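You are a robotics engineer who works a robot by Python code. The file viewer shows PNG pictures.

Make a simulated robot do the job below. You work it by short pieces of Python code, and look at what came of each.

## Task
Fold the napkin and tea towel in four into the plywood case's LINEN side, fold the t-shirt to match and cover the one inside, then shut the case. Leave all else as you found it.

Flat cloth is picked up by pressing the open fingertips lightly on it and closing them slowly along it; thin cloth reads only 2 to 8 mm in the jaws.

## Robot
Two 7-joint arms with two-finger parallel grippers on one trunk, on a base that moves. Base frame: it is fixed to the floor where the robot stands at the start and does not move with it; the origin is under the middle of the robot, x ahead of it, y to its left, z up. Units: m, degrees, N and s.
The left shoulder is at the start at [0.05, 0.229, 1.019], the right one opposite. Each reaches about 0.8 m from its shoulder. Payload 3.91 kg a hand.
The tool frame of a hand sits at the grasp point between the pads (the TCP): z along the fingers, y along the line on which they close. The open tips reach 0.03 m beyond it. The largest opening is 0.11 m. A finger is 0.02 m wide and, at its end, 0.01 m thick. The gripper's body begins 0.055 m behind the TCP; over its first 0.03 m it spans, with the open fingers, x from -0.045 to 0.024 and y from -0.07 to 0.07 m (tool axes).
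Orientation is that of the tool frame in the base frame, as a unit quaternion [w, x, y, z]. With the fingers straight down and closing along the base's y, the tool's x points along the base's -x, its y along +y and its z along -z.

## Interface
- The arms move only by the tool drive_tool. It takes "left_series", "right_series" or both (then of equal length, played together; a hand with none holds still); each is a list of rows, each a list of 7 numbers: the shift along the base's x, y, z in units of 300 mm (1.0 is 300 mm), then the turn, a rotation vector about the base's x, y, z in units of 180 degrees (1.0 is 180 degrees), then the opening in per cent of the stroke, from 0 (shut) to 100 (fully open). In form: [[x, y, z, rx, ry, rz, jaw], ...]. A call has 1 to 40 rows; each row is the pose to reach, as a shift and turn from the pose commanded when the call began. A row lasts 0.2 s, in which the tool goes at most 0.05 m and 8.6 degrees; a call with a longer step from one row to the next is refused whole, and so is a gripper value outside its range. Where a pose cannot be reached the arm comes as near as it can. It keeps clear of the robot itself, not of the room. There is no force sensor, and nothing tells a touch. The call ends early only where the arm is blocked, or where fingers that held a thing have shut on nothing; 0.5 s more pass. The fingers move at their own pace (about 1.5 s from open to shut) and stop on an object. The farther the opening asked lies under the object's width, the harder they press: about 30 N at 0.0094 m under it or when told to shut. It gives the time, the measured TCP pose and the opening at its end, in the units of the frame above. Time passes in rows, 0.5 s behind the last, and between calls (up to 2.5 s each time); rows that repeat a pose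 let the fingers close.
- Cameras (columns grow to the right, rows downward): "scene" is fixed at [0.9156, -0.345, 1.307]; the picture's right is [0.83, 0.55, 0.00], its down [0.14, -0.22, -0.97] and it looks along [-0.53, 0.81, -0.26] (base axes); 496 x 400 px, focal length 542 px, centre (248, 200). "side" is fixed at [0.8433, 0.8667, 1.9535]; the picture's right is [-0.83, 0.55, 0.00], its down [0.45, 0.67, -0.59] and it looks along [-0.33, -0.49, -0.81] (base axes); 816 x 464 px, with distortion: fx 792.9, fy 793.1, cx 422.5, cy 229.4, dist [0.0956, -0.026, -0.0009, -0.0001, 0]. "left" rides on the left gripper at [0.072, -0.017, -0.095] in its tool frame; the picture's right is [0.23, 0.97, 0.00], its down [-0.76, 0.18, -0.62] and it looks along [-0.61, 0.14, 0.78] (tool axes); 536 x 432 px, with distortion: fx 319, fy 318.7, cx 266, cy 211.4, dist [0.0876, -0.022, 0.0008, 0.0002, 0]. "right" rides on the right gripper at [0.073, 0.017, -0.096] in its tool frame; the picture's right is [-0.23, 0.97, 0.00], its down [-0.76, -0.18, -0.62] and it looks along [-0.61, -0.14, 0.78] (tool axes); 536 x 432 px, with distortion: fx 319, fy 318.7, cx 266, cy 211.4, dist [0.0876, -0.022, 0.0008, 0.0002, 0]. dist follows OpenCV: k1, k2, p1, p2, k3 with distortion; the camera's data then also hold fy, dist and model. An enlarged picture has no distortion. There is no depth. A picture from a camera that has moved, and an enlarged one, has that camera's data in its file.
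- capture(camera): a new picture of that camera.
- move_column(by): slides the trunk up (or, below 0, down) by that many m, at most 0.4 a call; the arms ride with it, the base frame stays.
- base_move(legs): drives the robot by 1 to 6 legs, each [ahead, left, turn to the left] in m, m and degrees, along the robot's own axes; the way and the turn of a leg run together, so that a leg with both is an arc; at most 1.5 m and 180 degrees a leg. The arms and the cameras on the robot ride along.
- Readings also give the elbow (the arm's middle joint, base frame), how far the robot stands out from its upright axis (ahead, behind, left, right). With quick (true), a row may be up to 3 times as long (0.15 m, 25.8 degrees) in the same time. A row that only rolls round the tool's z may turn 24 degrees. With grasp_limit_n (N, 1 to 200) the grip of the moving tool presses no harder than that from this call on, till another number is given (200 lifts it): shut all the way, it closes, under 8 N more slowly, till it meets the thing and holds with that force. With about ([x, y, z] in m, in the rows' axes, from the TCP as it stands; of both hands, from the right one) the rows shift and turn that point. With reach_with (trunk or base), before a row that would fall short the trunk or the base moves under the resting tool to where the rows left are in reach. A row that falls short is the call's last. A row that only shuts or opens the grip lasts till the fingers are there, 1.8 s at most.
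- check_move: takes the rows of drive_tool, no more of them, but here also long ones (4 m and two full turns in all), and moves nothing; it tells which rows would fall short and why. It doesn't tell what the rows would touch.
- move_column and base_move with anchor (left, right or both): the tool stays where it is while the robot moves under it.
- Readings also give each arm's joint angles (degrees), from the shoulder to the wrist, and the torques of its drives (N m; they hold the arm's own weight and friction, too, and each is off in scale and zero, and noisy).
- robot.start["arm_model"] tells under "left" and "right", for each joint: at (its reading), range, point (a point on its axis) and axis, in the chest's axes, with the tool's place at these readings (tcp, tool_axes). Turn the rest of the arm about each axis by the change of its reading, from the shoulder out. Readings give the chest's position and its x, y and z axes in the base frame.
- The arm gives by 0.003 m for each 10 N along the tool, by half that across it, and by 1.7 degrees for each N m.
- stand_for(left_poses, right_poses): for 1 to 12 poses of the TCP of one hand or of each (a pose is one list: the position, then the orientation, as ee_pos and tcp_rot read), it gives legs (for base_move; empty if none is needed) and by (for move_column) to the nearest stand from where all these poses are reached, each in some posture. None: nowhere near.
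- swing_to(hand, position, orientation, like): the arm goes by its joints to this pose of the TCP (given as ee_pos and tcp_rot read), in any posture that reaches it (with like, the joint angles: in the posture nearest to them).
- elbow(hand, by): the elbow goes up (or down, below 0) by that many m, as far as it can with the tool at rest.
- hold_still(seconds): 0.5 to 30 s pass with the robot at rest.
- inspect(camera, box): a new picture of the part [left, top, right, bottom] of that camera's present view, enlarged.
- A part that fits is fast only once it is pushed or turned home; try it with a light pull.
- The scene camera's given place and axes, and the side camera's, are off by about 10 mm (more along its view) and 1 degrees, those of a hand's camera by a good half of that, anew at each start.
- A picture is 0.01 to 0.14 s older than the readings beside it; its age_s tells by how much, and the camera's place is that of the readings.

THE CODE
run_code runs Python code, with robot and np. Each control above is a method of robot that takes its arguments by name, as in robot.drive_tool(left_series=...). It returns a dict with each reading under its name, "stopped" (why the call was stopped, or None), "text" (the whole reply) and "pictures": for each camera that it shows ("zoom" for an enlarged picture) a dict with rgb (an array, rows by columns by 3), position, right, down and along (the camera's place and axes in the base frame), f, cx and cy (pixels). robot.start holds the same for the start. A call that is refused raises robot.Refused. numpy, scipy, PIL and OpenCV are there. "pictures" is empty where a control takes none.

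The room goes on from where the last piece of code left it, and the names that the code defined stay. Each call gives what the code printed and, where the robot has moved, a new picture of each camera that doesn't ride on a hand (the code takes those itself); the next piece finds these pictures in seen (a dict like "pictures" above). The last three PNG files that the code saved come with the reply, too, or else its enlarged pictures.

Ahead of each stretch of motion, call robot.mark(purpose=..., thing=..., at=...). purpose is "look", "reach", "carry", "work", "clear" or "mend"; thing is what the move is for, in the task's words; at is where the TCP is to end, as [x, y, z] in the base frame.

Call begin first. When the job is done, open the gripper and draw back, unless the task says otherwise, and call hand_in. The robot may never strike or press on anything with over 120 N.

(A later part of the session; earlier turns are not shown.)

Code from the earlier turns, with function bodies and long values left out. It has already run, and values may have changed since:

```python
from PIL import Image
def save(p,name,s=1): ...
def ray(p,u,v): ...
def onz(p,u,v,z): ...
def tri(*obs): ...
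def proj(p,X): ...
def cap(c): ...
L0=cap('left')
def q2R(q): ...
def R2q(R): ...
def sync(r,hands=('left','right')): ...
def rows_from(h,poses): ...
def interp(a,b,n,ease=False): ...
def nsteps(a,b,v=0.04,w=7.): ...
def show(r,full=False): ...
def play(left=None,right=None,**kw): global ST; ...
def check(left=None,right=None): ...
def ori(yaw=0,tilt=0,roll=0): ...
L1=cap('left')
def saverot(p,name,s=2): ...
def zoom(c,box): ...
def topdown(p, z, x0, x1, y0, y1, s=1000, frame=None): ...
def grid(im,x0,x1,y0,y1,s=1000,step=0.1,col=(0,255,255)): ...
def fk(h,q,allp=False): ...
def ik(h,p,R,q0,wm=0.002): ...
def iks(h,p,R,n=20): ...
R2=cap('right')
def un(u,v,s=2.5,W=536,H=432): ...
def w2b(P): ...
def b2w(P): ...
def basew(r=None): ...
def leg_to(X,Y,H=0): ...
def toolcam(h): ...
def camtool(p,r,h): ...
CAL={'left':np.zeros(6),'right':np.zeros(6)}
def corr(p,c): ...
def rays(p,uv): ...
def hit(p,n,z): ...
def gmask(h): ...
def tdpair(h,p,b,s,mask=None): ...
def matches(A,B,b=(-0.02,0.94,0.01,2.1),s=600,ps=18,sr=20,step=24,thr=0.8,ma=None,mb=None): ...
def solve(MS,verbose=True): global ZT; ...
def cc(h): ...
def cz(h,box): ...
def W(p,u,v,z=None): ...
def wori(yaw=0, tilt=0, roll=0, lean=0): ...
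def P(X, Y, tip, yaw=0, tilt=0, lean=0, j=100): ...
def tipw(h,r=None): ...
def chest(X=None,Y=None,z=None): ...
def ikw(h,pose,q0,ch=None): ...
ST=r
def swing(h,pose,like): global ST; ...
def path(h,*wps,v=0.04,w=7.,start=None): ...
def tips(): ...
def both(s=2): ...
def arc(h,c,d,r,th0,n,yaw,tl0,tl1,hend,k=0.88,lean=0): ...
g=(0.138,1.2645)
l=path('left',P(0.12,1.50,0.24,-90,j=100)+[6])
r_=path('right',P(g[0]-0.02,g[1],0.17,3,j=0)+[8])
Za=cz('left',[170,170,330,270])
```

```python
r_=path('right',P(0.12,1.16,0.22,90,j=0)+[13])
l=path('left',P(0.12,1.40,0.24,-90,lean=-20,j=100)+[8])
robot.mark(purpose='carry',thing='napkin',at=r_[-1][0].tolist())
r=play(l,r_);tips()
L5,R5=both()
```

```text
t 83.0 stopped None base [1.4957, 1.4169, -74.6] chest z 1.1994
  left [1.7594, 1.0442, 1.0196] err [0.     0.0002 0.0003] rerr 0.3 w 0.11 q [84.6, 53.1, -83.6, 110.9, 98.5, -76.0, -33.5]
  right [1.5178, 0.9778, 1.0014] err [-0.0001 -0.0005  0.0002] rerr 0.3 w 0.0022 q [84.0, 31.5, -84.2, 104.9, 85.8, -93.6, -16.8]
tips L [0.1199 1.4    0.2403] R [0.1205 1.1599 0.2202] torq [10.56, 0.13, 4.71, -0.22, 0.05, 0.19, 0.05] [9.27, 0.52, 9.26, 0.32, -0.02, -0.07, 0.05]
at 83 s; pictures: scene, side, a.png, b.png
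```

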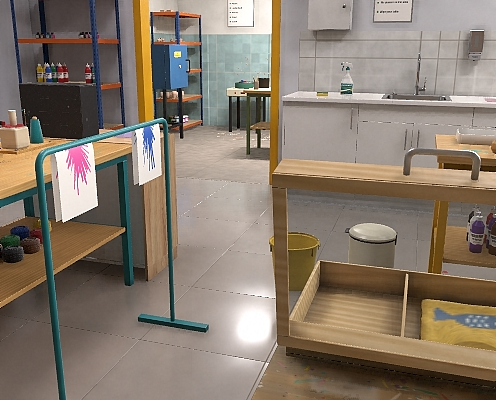

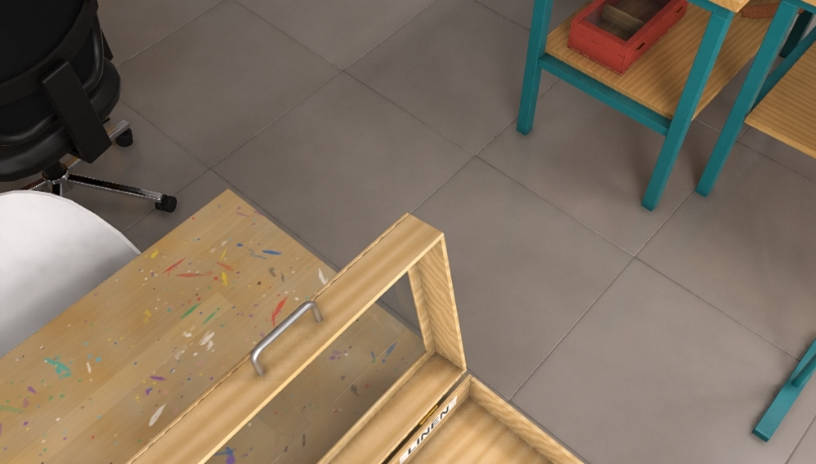

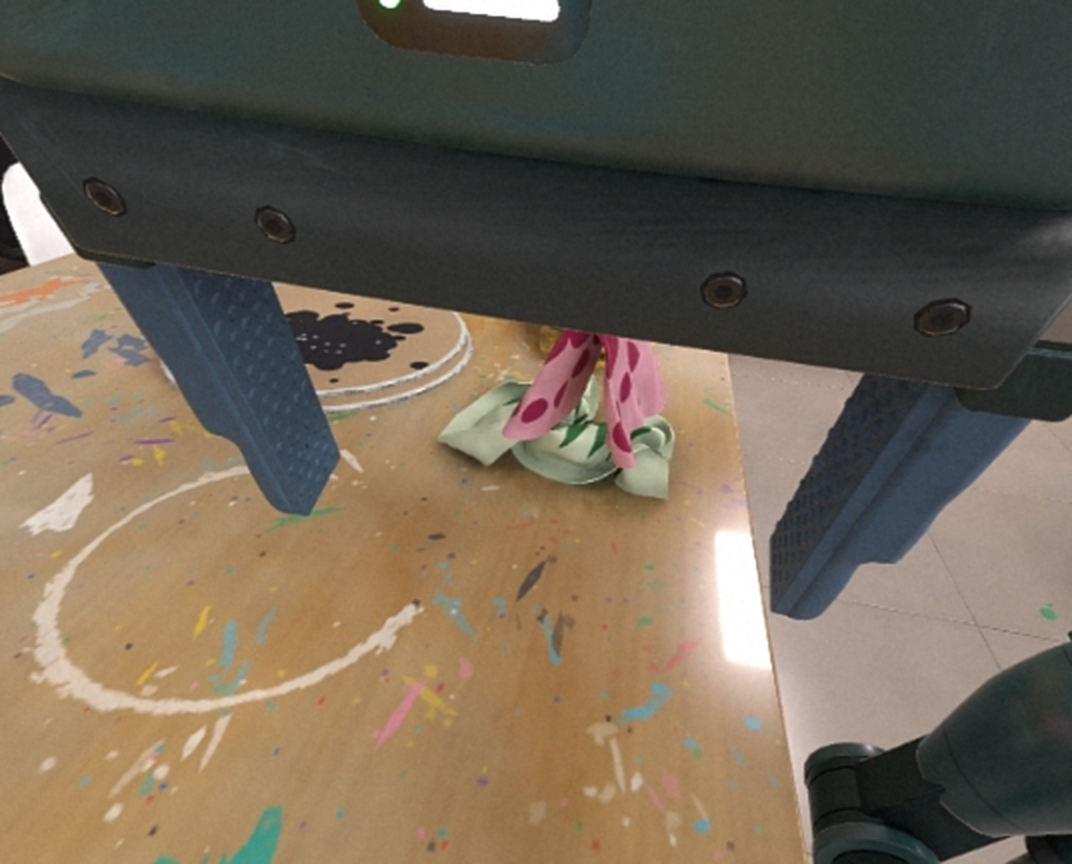

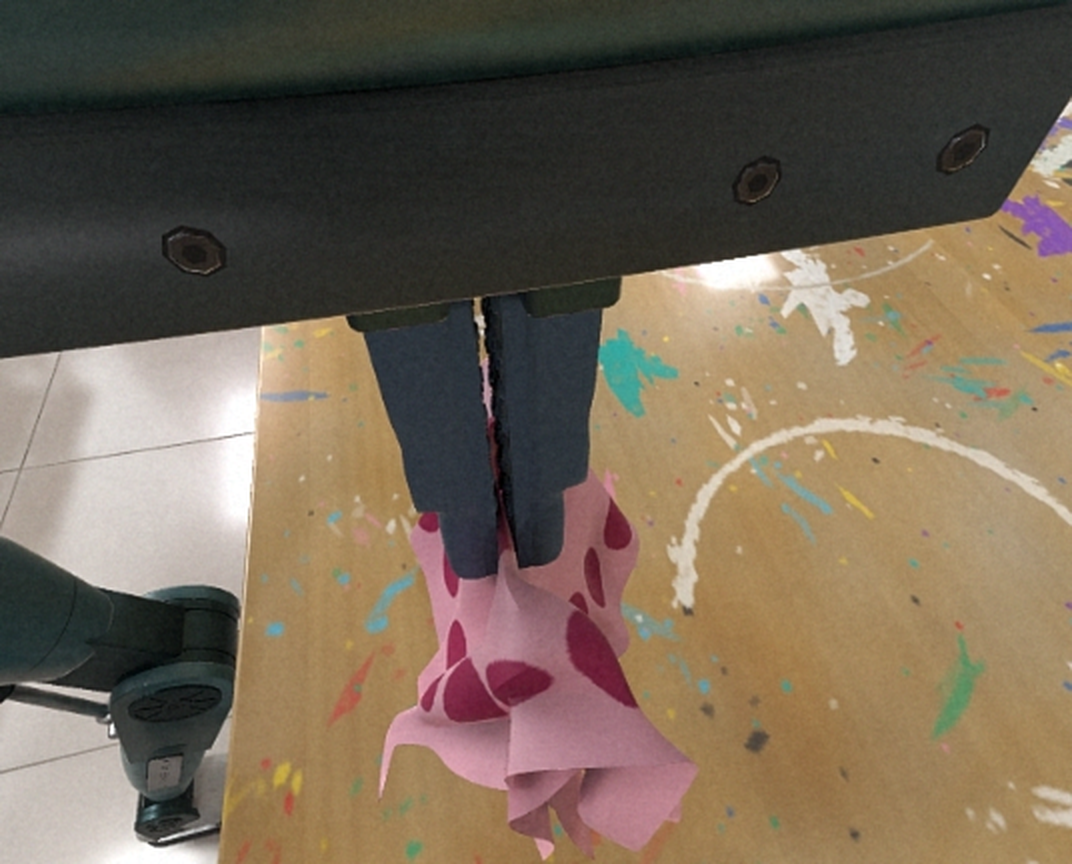

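```python
q2=corr(R2,CAL['right']);q1=corr(L1,CAL['left']);q0=corr(L0,CAL['left'])
for n,obs in dict(tcorner=[(q2,*un(1265,990)),(q0,1260/2.5,306/2.5)],
  caseFR=[(q2,*un(1228,878)),(q0,1200/2.5,397/2.5)],
  caseFL=[(q2,*un(556,1045)),(q1,797/2.5,211/2.5)],
  caseBL=[(q2,*un(513,628)),(q1,497/2.5,127/2.5)],
  fishhead=[(q2,*un(624,865)),(q1,730/2.5,113/2.5)],
  ).items():
    x,e=tri(*obs);print(n,b2w(x),np.round(e,4))
print(W(q2,*un(1212,900)),W(q2,*un(565,1060)))
b=(-0.05,0.45,-0.05,0.55)
Image.fromarray(grid(topdown(q2,0.825,*b,s=2000,frame=w2b),*b,s=2000,step=0.05)).save('a.png')
```

```text
tcorner [-0.0163  0.0024  0.7483] [0.0002 0.0002]
caseFR [0.0441 0.0259 0.8169] [0.0004 0.0004]
caseFL [0.0428 0.4943 0.8135] [0.0043 0.0043]
caseBL [0.3562 0.4957 0.8207] [0.0057 0.0057]
fishhead [0.1473 0.4336 0.781 ] [0.0019 0.0019]
[0.0427 0.0017 0.7512] [0.0388 0.4932 0.7512]
at 83 s; pictures: a.png
```

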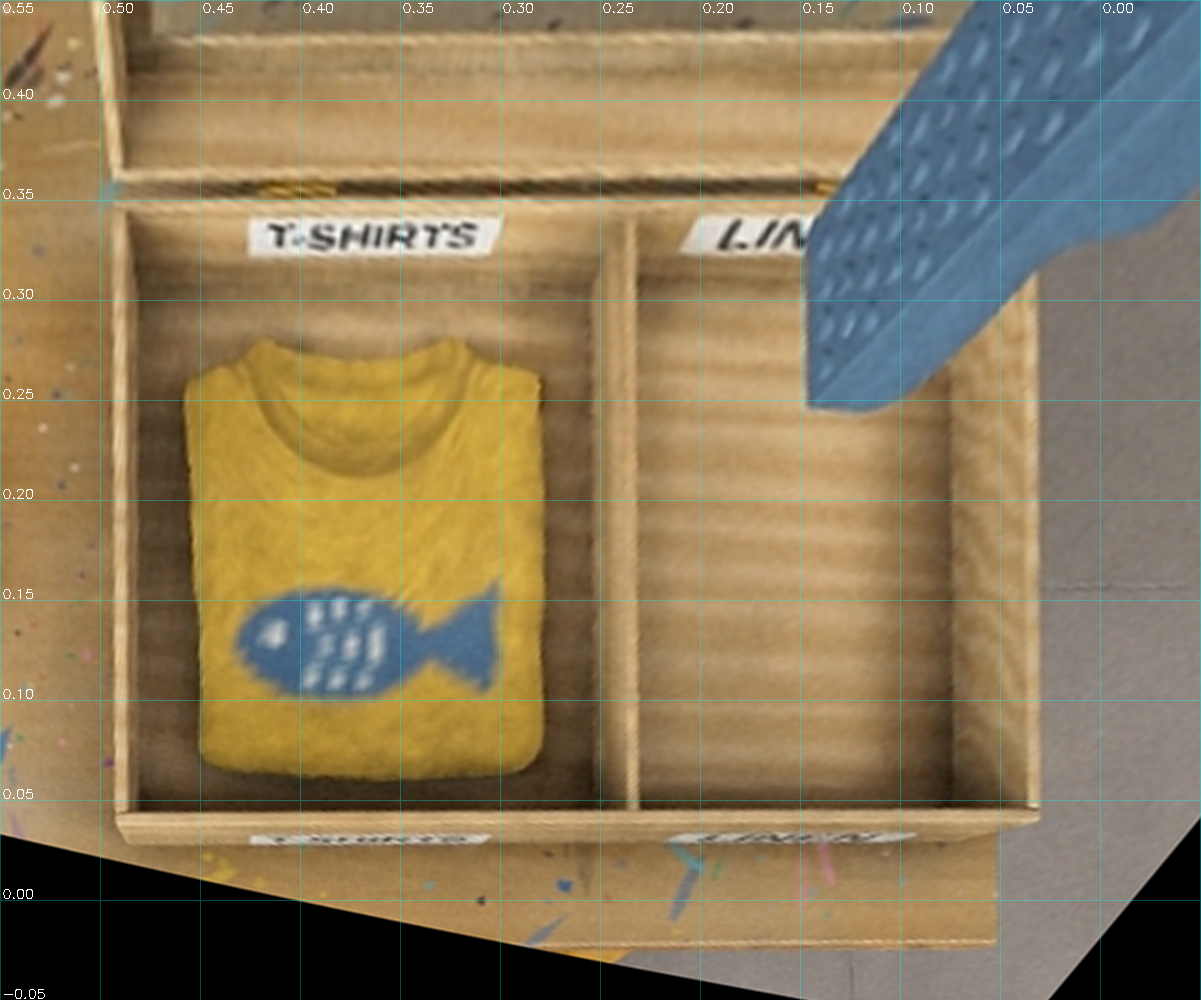

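```python
def base_to(X,Y,H=0,**kw):
    global ST
    b0=basew()
    r=robot.base_move(legs=[leg_to(X,Y,H)],**kw); ST=r; sync(r); print('base',basew(),r['stopped'],[s for s in r['text'].split('\n') if 'cut' in s or 'bump' in s]); return r
robot.mark(purpose='carry',thing='napkin',at=P(0.11,0.16,0.22,90)[0].tolist())
r=base_to(-0.33,0.255);tips()
L6,R6=both()
```

```text
base [-0.3316  0.2697  0.2   ] stopped in leg 1: the robot was blocked (the scanner: something stands in the base's way); the commanded pose is now the measured one []
tips L [0.0985 0.4162 0.2401] R [0.0988 0.1767 0.2201] torq [10.47, -0.07, 4.77, -0.23, 0.09, 0.19, 0.02] [9.22, -0.06, 9.4, 0.21, -0.03, -0.01, 0.05]
at 96 s; pictures: scene, side, a.png, b.png
```

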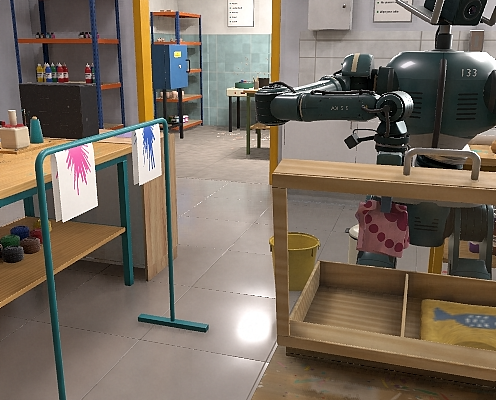

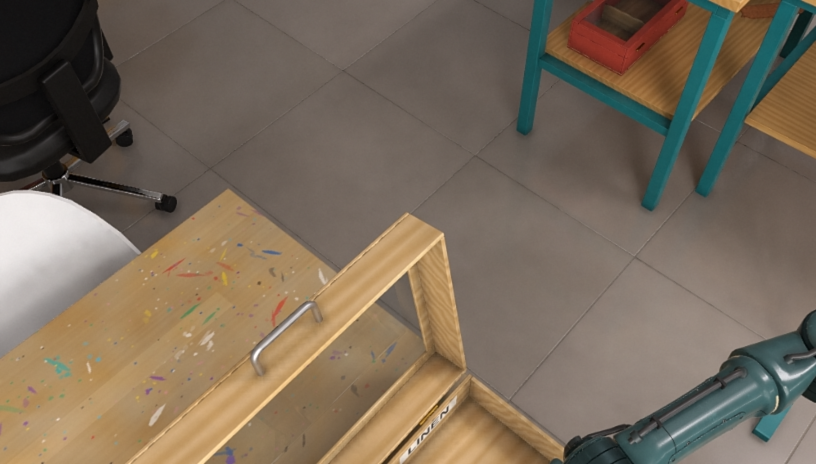

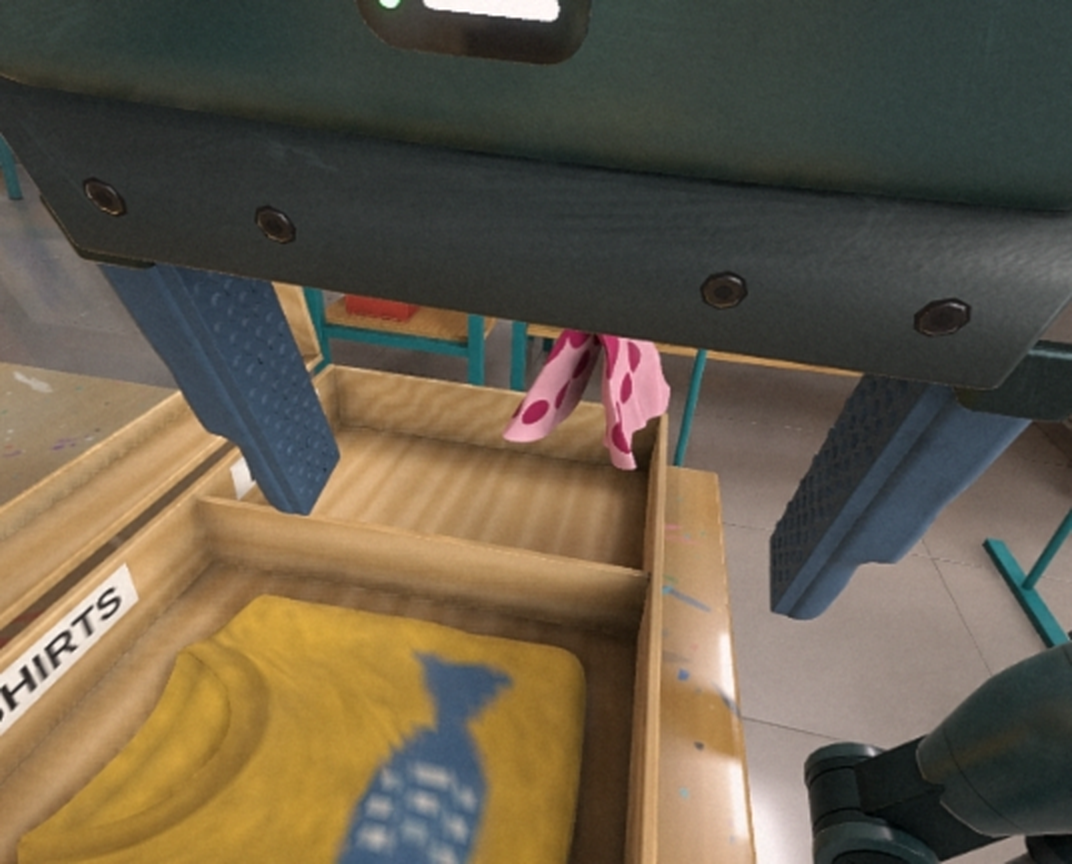

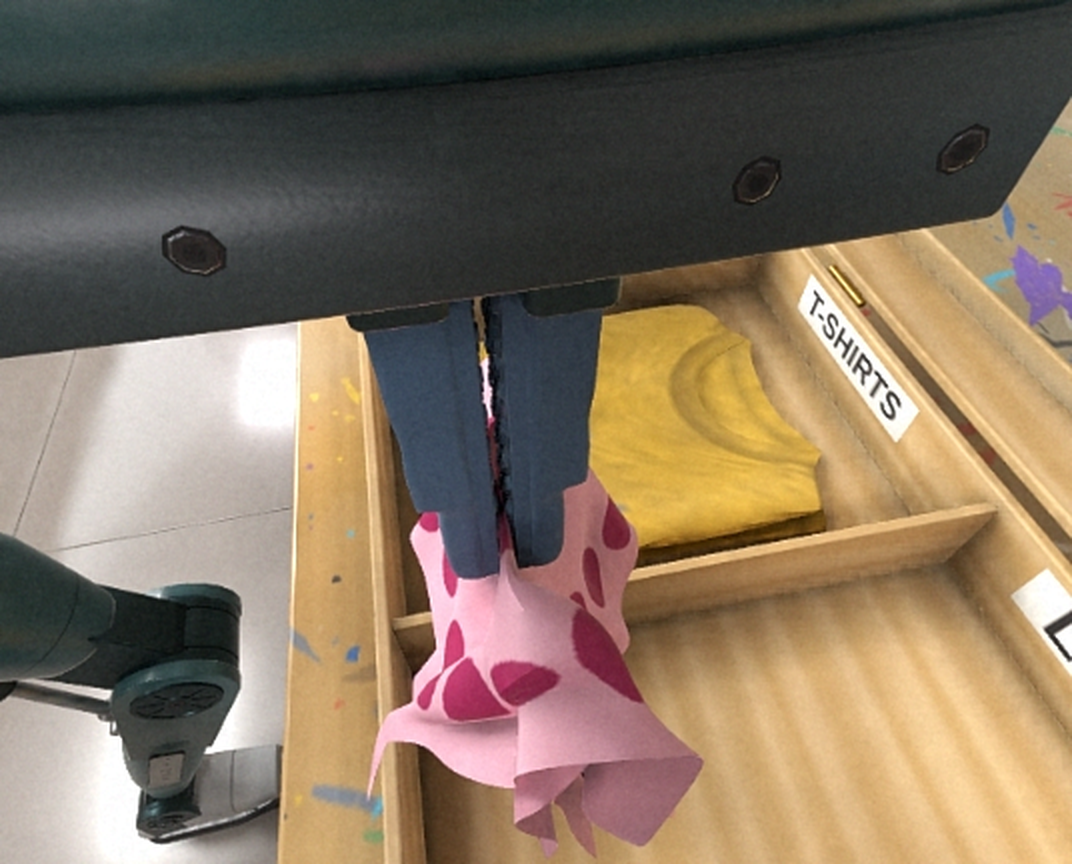

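```python
for n,obs in dict(divB=[(L6,*un(198,499,2)),(R6,*un(994,509,2))],divF=[(L6,*un(648,573,2)),(R6,*un(393,622,2))],
   divBfloor=[(L6,*un(213,562,2)),(q2,*un(797,650))],
   collarR=[(L6,*un(180,652,2)),(R6,*un(820,457,2)),(q2,*un(723,657))],
   shoulderR=[(L6,*un(260,597,2)),(R6,*un(822,512,2)),(q2,*un(778,667))],
   collarL=[(L6,*un(20,858,2)),(R6,*un(750,341,2)),(q2,*un(610,677))],
   tail=[(L6,*un(416,653,2)),(q2,*un(793,790))],
   ).items():
    x,e=tri(*obs);print(n,b2w(x),np.round(e,4))
for z in (0.755,0.76,0.765): print(z,W(R6,*un(945,560,2),z),W(L6,*un(341,424,2),z))
print(W(L6,*un(330,366,2),0.82),W(L6,*un(665,415,2),0.82),W(L6,*un(645,800,2),0.82),W(R6,*un(410,840,2),0.82))
Zs=zoom('scene',[320,170,440,280]);save(Zs,'a.png',2)
```

```text
divB [0.3611 0.2355 0.808 ] [0.001 0.001]
divF [0.0543 0.2325 0.8183] [0.0024 0.0024]
divBfloor [0.3264 0.2487 0.768 ] [0.0199 0.0199]
collarR [0.322  0.3135 0.7605] [0.0039 0.002  0.0056]
shoulderR [0.297  0.2693 0.7691] [0.0044 0.0026 0.0065]
collarL [0.3188 0.4228 0.7623] [0.0061 0.0055 0.0058]
tail [0.1848 0.2854 0.763 ] [0.0039 0.0039]
0.755 [0.36   0.2344 0.755 ] [0.3664 0.0356 0.755 ]
0.76 [0.3561 0.2324 0.76  ] [0.3621 0.0431 0.76  ]
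0.765 [0.3522 0.2305 0.765 ] [0.3578 0.0505 0.765 ]
[0.3681 0.0399 0.82  ] [0.0563 0.0294 0.82  ] [0.0491 0.3726 0.82  ] [0.0535 0.1479 0.82  ]
at 96 s; pictures: a.png
```

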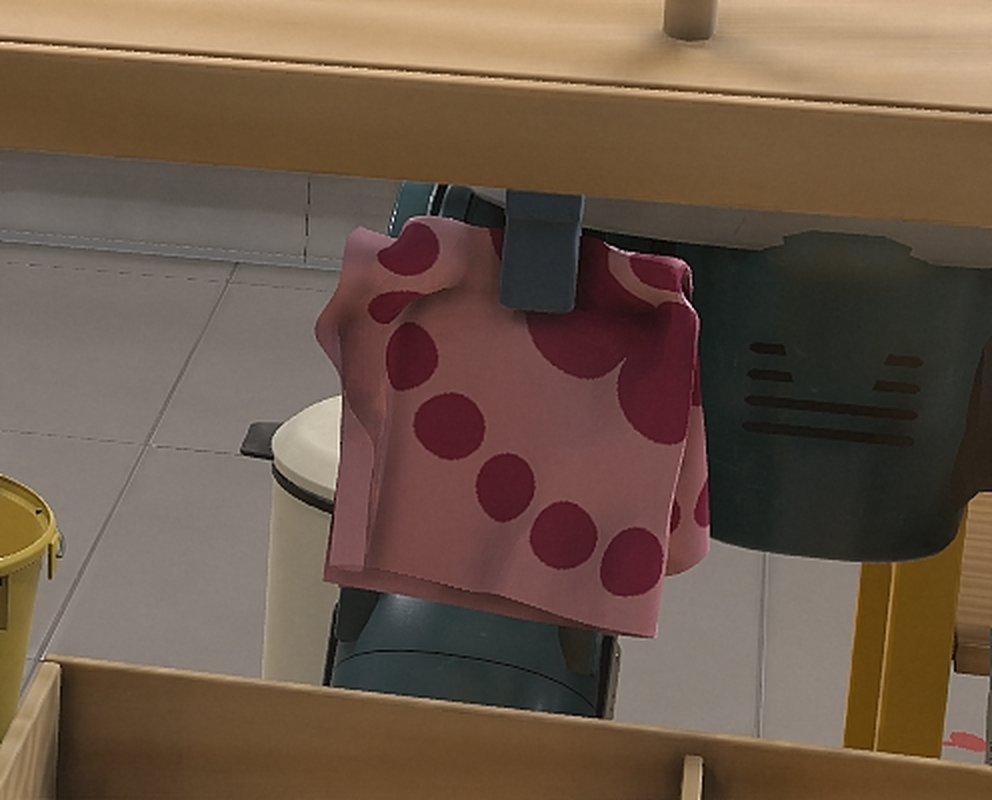

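```python
Y=0.133
r_=path('right',P(0.01,0.145,0.18,90,j=0)+[4],P(-0.015,Y,0.12,90,j=0)+[3],P(0.06,Y,0.10,90,-5,j=0)+[4],P(0.11,Y,0.07,90,-14,j=0)+[3],P(0.15,Y,0.042,90,-23,j=0)+[3],P(0.195,Y,0.022,90,-30,j=0)+[3])
robot.mark(purpose='carry',thing='napkin',at=r_[-1][0].tolist())
c=check(None,r_)
if 'every row' in c['text']:
    r=play(None,r_);tips()
    L6,R6=both()
```

```text
right hand would fall short: row 20 (row 20: the arm is stretched; short by 0.02 m and 2.0 degrees; the last pose is in reach with the trunk moved by -0.1 m; with reach_with the robot looks for a place from which the rows are in reach)
at 96 s; pictures: scene, side
```

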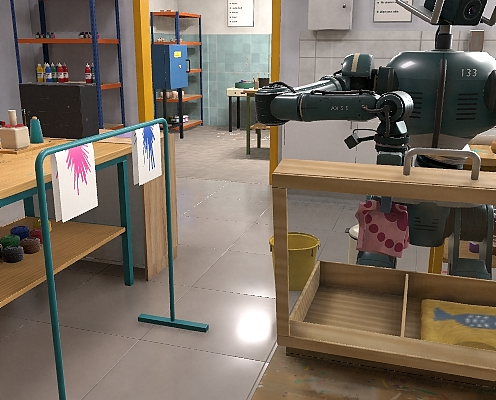

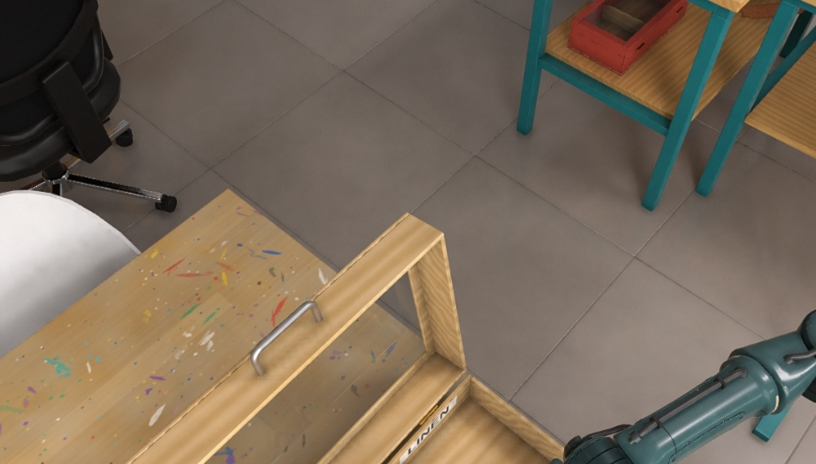

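```python
r_=path('right',P(0.01,0.145,0.18,90,j=0)+[4],P(-0.015,Y,0.12,90,j=0)+[3],P(0.06,Y,0.10,90,-5,j=0)+[4],P(0.11,Y,0.07,90,-14,j=0)+[3],P(0.15,Y,0.042,90,-21,j=0)+[3],P(0.185,Y,0.022,90,-23,j=0)+[3])
robot.mark(purpose='carry',thing='napkin',at=r_[-1][0].tolist())
c=check(None,r_)
if 'every row' in c['text']:
    r=play(None,r_);tips()
    L6,R6=both()
    Zs=zoom('scene',[290,240,420,340]);save(Zs,'c.png',2)
```

```text
every row is in reach
t 100.7 stopped None base [0.5403, 1.1807, -74.7] chest z 1.1996
  left [0.8043, 0.8069, 1.0194] err [-0.0001  0.      0.    ] rerr 0.2 w 0.11 q [84.6, 53.1, -83.7, 110.9, 98.5, -76.0, -33.5]
  right [0.5469, 0.6349, 0.8006] err [-0.     -0.0001 -0.0002] rerr 0.1 w 0.0022 q [67.7, 4.0, -88.9, 26.3, 89.2, -91.1, -67.5]
tips L [0.0985 0.4161 0.2401] R [0.1852 0.1329 0.0218] torq [10.12, 0.22, 4.76, -0.28, 0.14, 0.23, -0.01] [11.93, -0.93, 4.11, 0.22, 0.15, -0.45, 0.01]
at 101 s; pictures: scene, side, a.png, b.png, c.png
```

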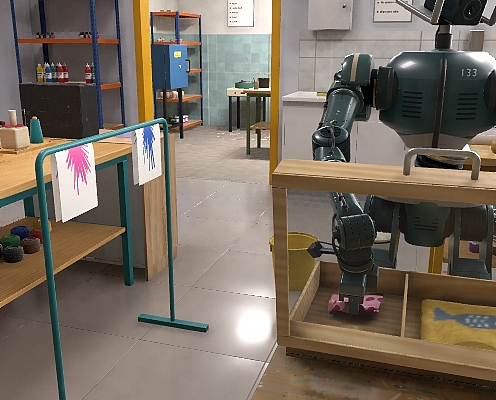

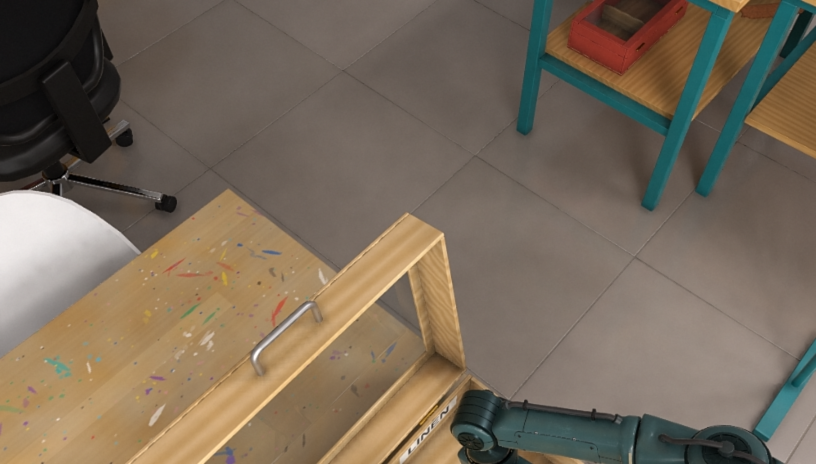

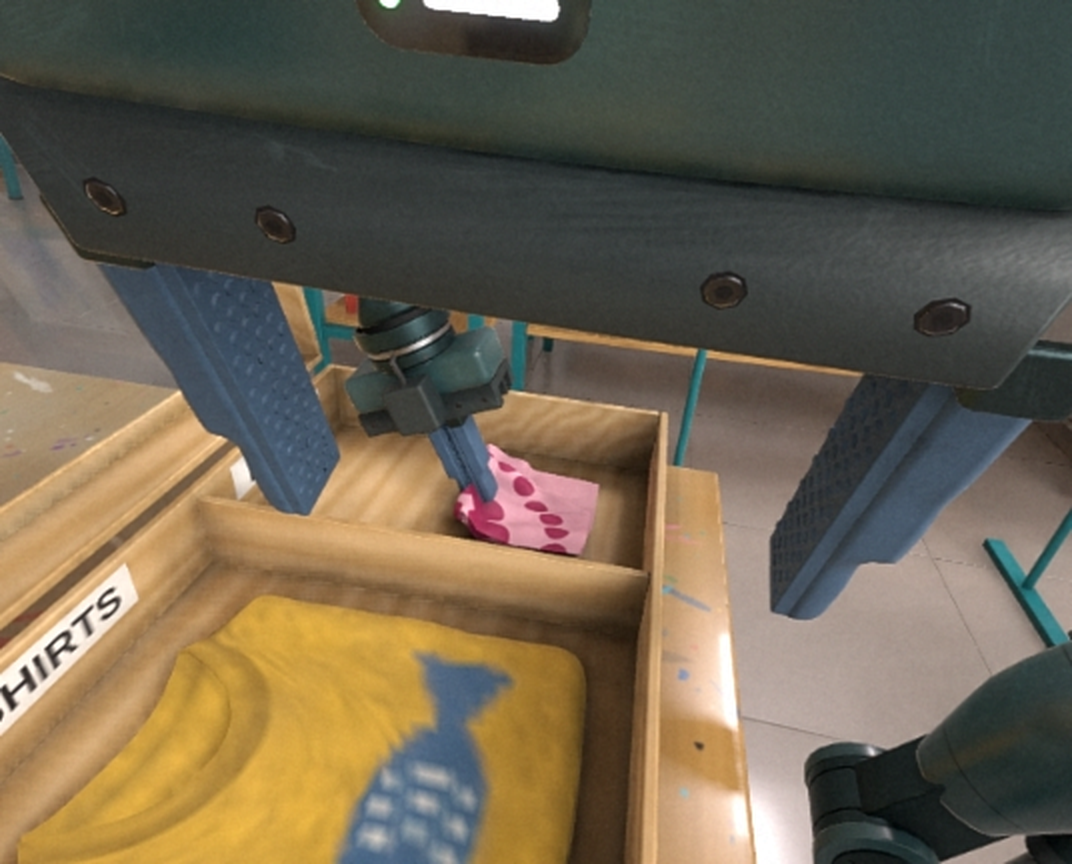

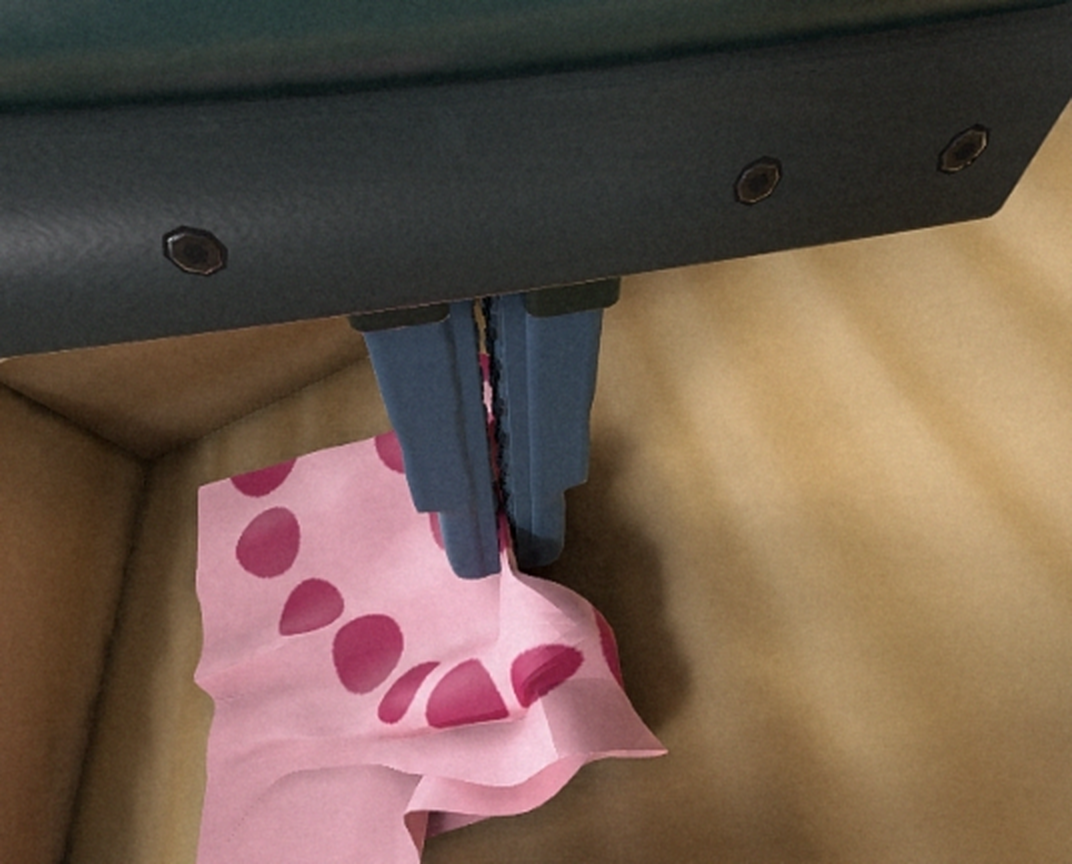

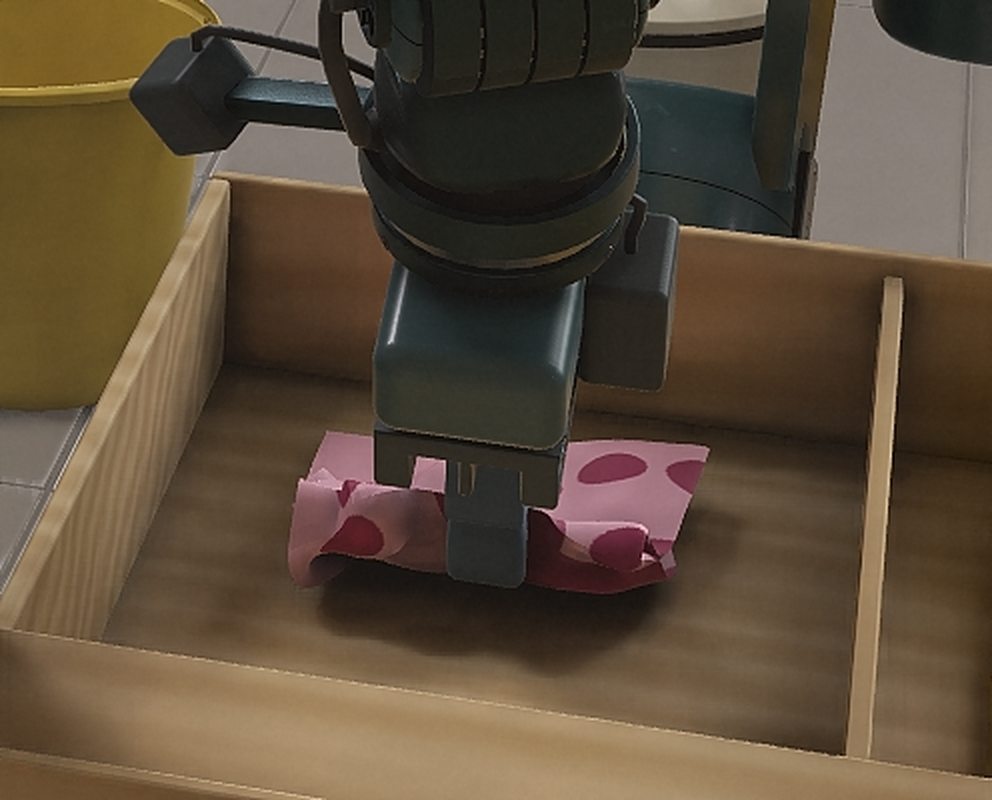

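```python
r_=path('right',P(0.192,Y,0.030,90,-20,j=50)+[4],P(0.19,Y,0.07,90,-10,j=60)+[2],P(0.17,Y-0.03,0.16,90,0,j=60)+[3])
robot.mark(purpose='clear',thing='napkin',at=r_[-1][0].tolist())
r=play(None,r_);tips()
L6,R6=both()
Zs=zoom('scene',[290,240,420,340]);save(Zs,'c.png',2)
```

```text
t 103.4 stopped None base [0.5403, 1.1808, -74.6] chest z 1.1983
  left [0.8044, 0.8069, 1.0193] err [ 0.      0.     -0.0001] rerr 0.0 w 0.11 q [84.7, 53.1, -83.6, 110.9, 98.6, -76.1, -33.5]
  right [0.5105, 0.6534, 0.9416] err [-0.0005  0.0004  0.0004] rerr 0.4 w 0.0665 q [80.5, 36.4, -88.6, 90.3, 82.1, -85.5, -35.7]
tips L [0.0985 0.4162 0.24  ] R [0.1696 0.1027 0.1604] torq [10.68, -0.29, 4.76, -0.15, 0.04, 0.16, 0.08] [9.64, 0.1, 9.31, 0.25, 0.05, -0.13, 0.0]
at 103 s; pictures: scene, side, a.png, b.png, c.png
```

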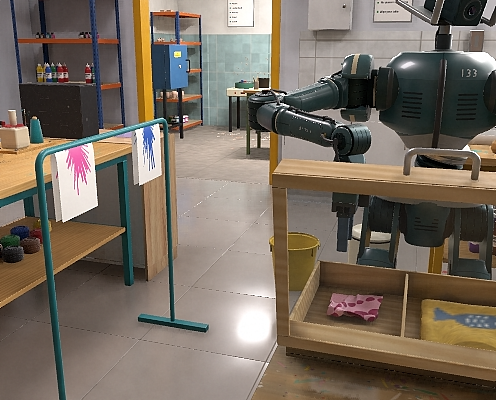

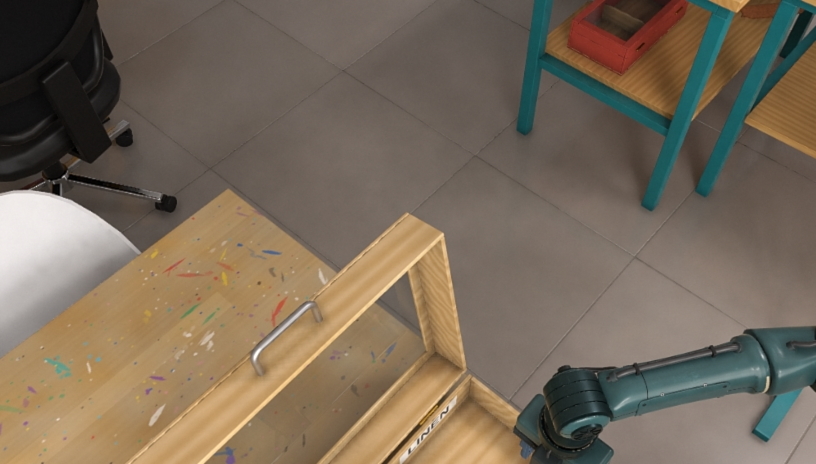

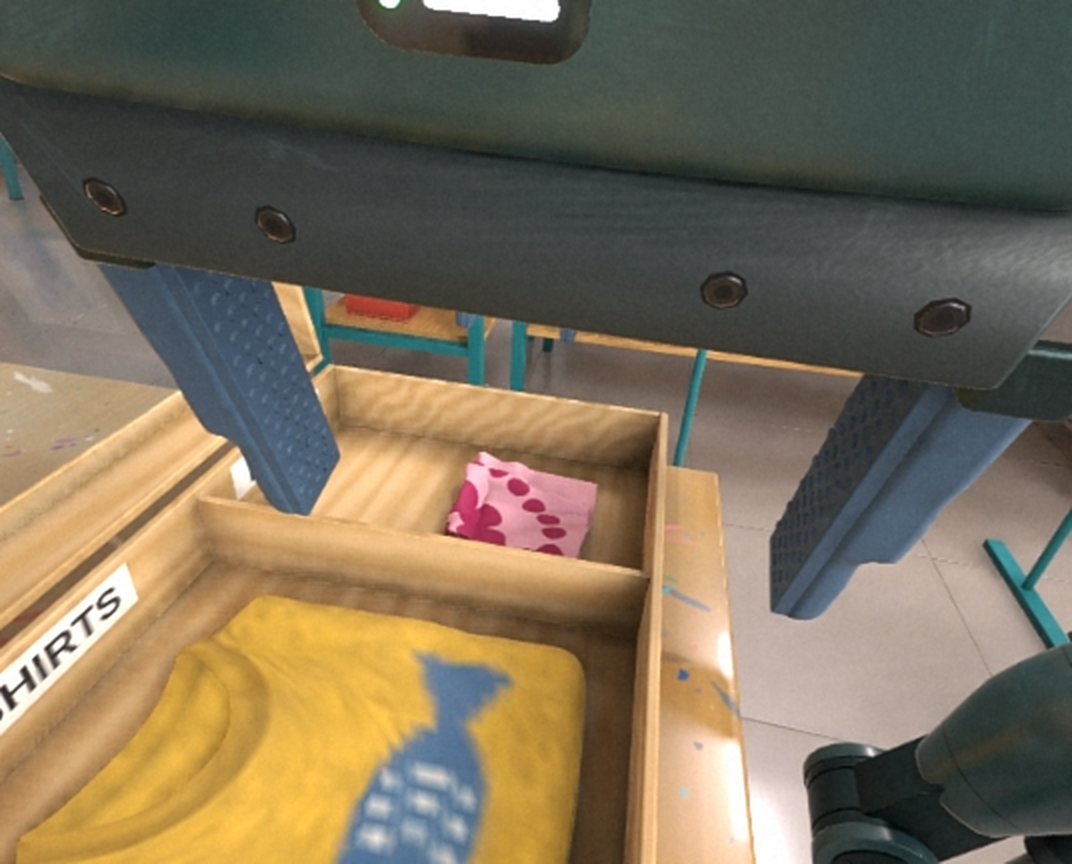

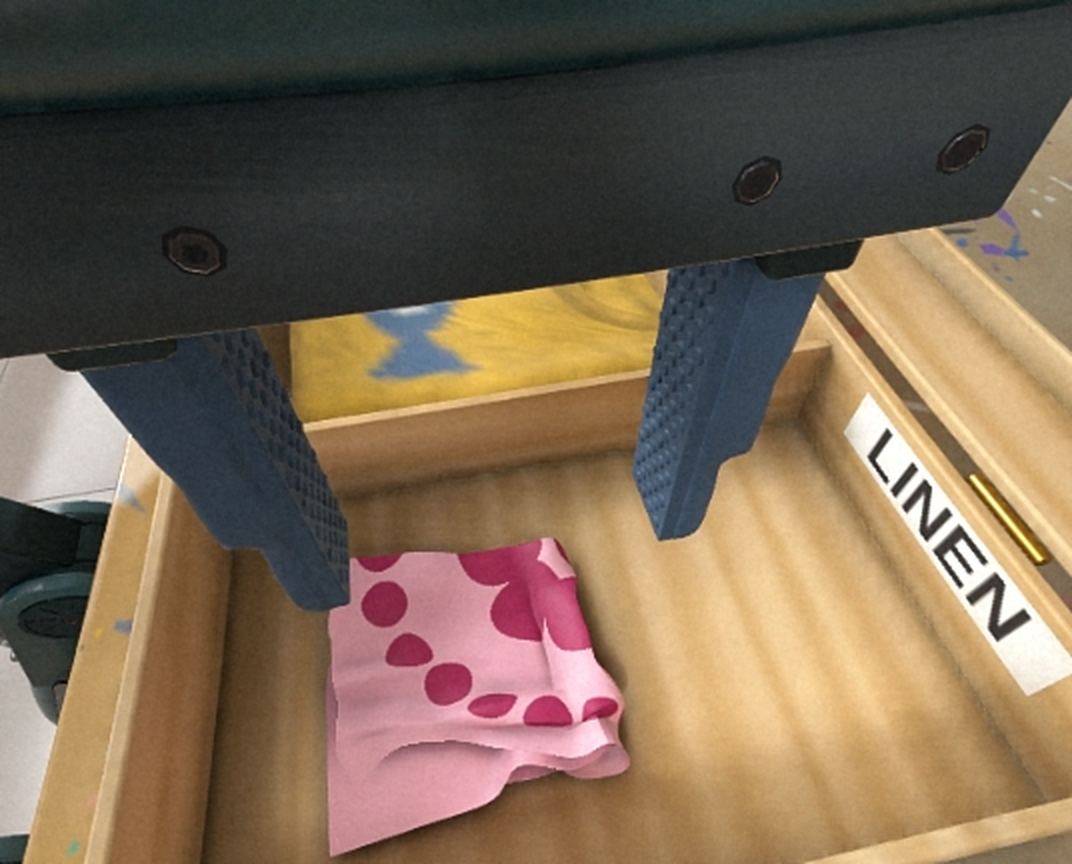

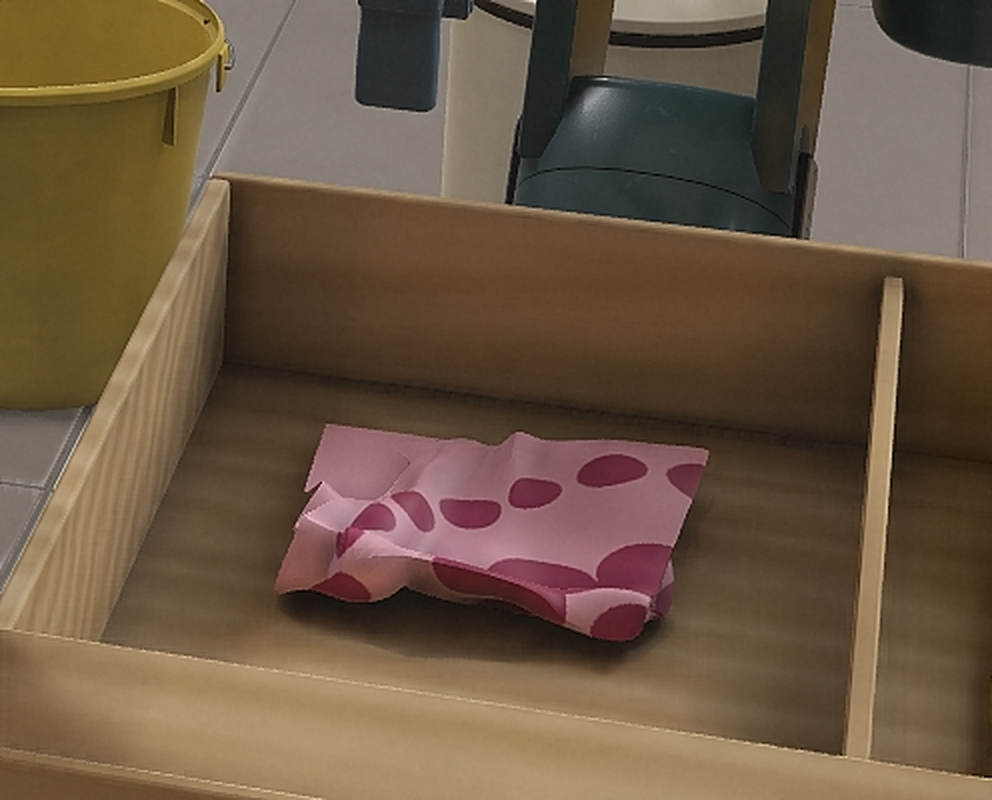

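```python
Za=cz('left',[225,140,325,220]);saverot(Za,'a.png',2)
Zb=cz('right',[205,0,385,175]);saverot(Zb,'b.png',2)
b=(0.03,0.28,0.02,0.25)
Image.fromarray(grid(topdown(R6,0.765,*b,s=3000,frame=w2b),*b,s=3000,step=0.05)).save('c.png')
```

```text
at 103 s; pictures: a.png, b.png, c.png
```

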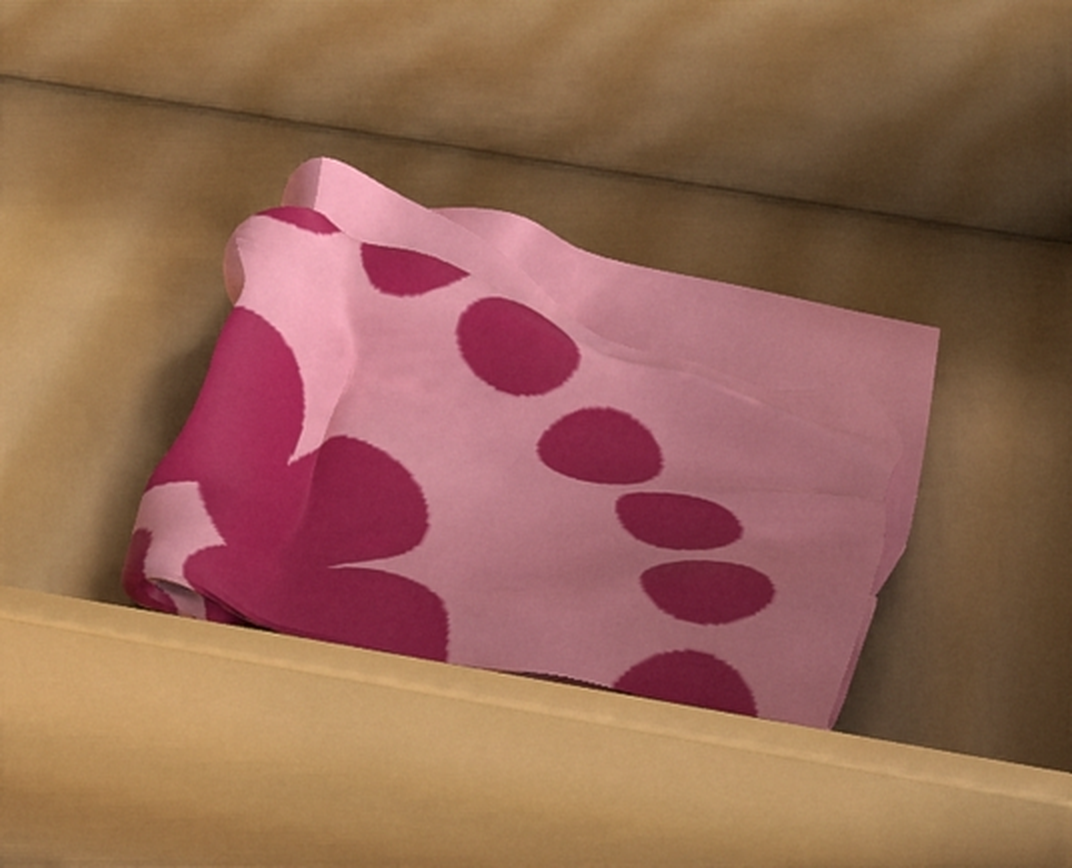

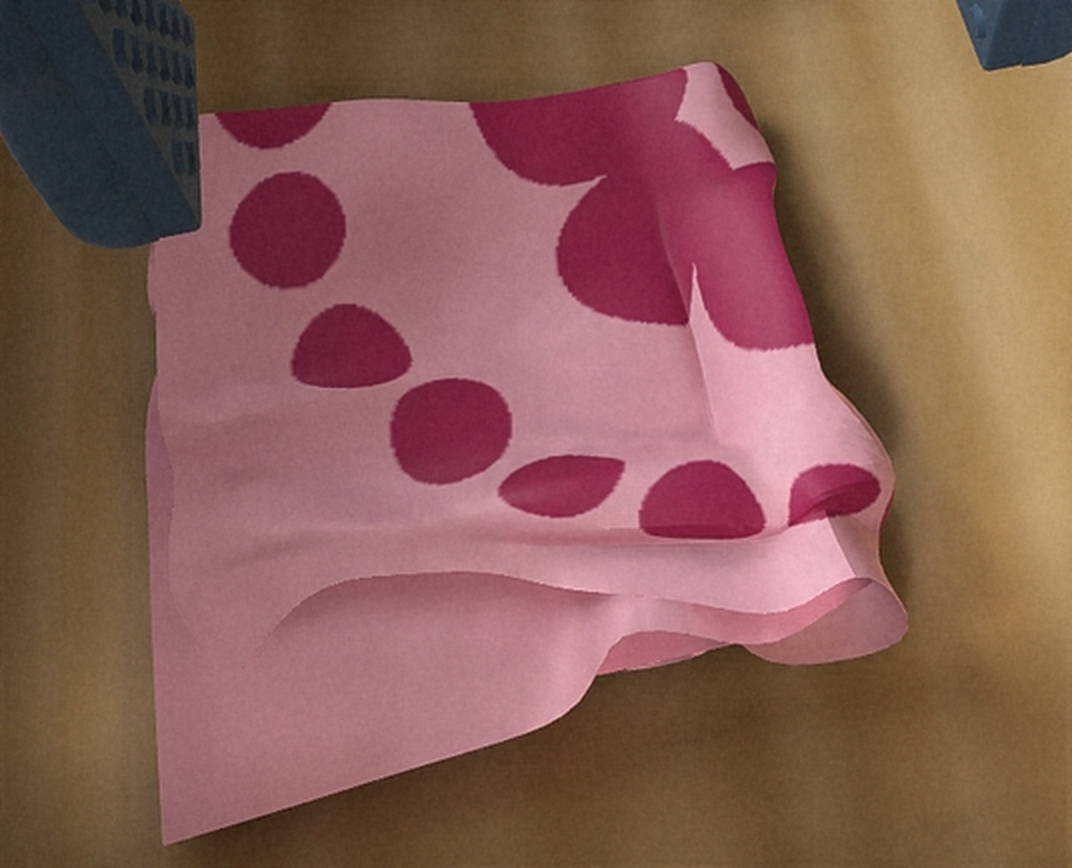

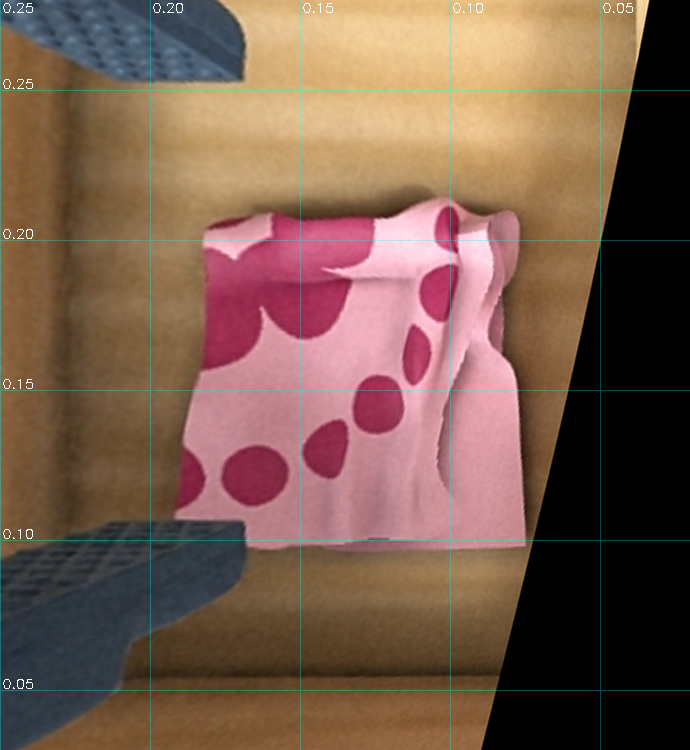

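```python
r_=path('right',P(0.192,0.130,0.09,0,j=50)+[13],P(0.192,0.130,0.03,0,j=50)+[2],P(0.196,0.130,0.009,0,j=50)+[3],P(0.196,0.130,0.009,0,j=50)+[2])
robot.mark(purpose='work',thing='napkin',at=r_[-1][0].tolist())
r=play(None,r_);tips()
r_=path('right',P(0.196,0.130,0.05,0,j=50)+[2],P(0.06,0.13,0.28,0,j=100)+[7])
l=path('left',P(0.06,0.45,0.30,-20,j=100)+[11])
robot.mark(purpose='clear',thing='napkin',at=r_[-1][0].tolist())
r=play(l,r_);tips()
L6,R6=both()
Zs=zoom('scene',[290,240,420,340]);save(Zs,'c.png',2)
```

```text
t 107.5 stopped None base [0.5403, 1.1808, -74.7] chest z 1.1995
  left [0.8043, 0.807, 1.0194] err [-0.0001  0.0001  0.    ] rerr 0.2 w 0.11 q [84.6, 53.1, -83.6, 110.9, 98.5, -76.0, -33.5]
  right [0.5436, 0.6353, 0.7909] err [-0.0002  0.0004  0.0007] rerr 0.3 w 0.0544 q [65.4, 22.8, -90.0, 66.1, 72.8, -72.5, 46.0]
tips L [0.0984 0.4161 0.2401] R [0.1955 0.1299 0.0097] torq [10.52, 0.07, 4.9, -0.31, 0.09, 0.22, 0.02] [10.25, 0.99, 7.35, 1.52, -0.05, 0.05, 0.09]
t 110.2 stopped None base [0.5403, 1.1808, -74.6] chest z 1.2002
  left [0.8172, 0.8507, 1.0811] err [ 0.0002  0.0006 -0.0001] rerr 0.4 w 0.11 q [98.1, 49.4, -85.7, 117.5, 99.4, -96.8, 49.1]
  right [0.5081, 0.7661, 1.0615] err [-0.0001 -0.0001  0.0003] rerr 0.1 w 0.11 q [87.1, 41.0, -76.7, 116.1, 93.1, -101.3, 75.3]
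tips L [0.0595 0.4504 0.2999] R [0.0601 0.1298 0.2803] torq [10.3, -1.37, 4.08, -1.25, -0.15, -0.12, 0.03] [7.89, -0.33, 8.53, -0.89, -0.01, 0.06, 0.01]
at 110 s; pictures: scene, side, a.png, b.png, c.png
```

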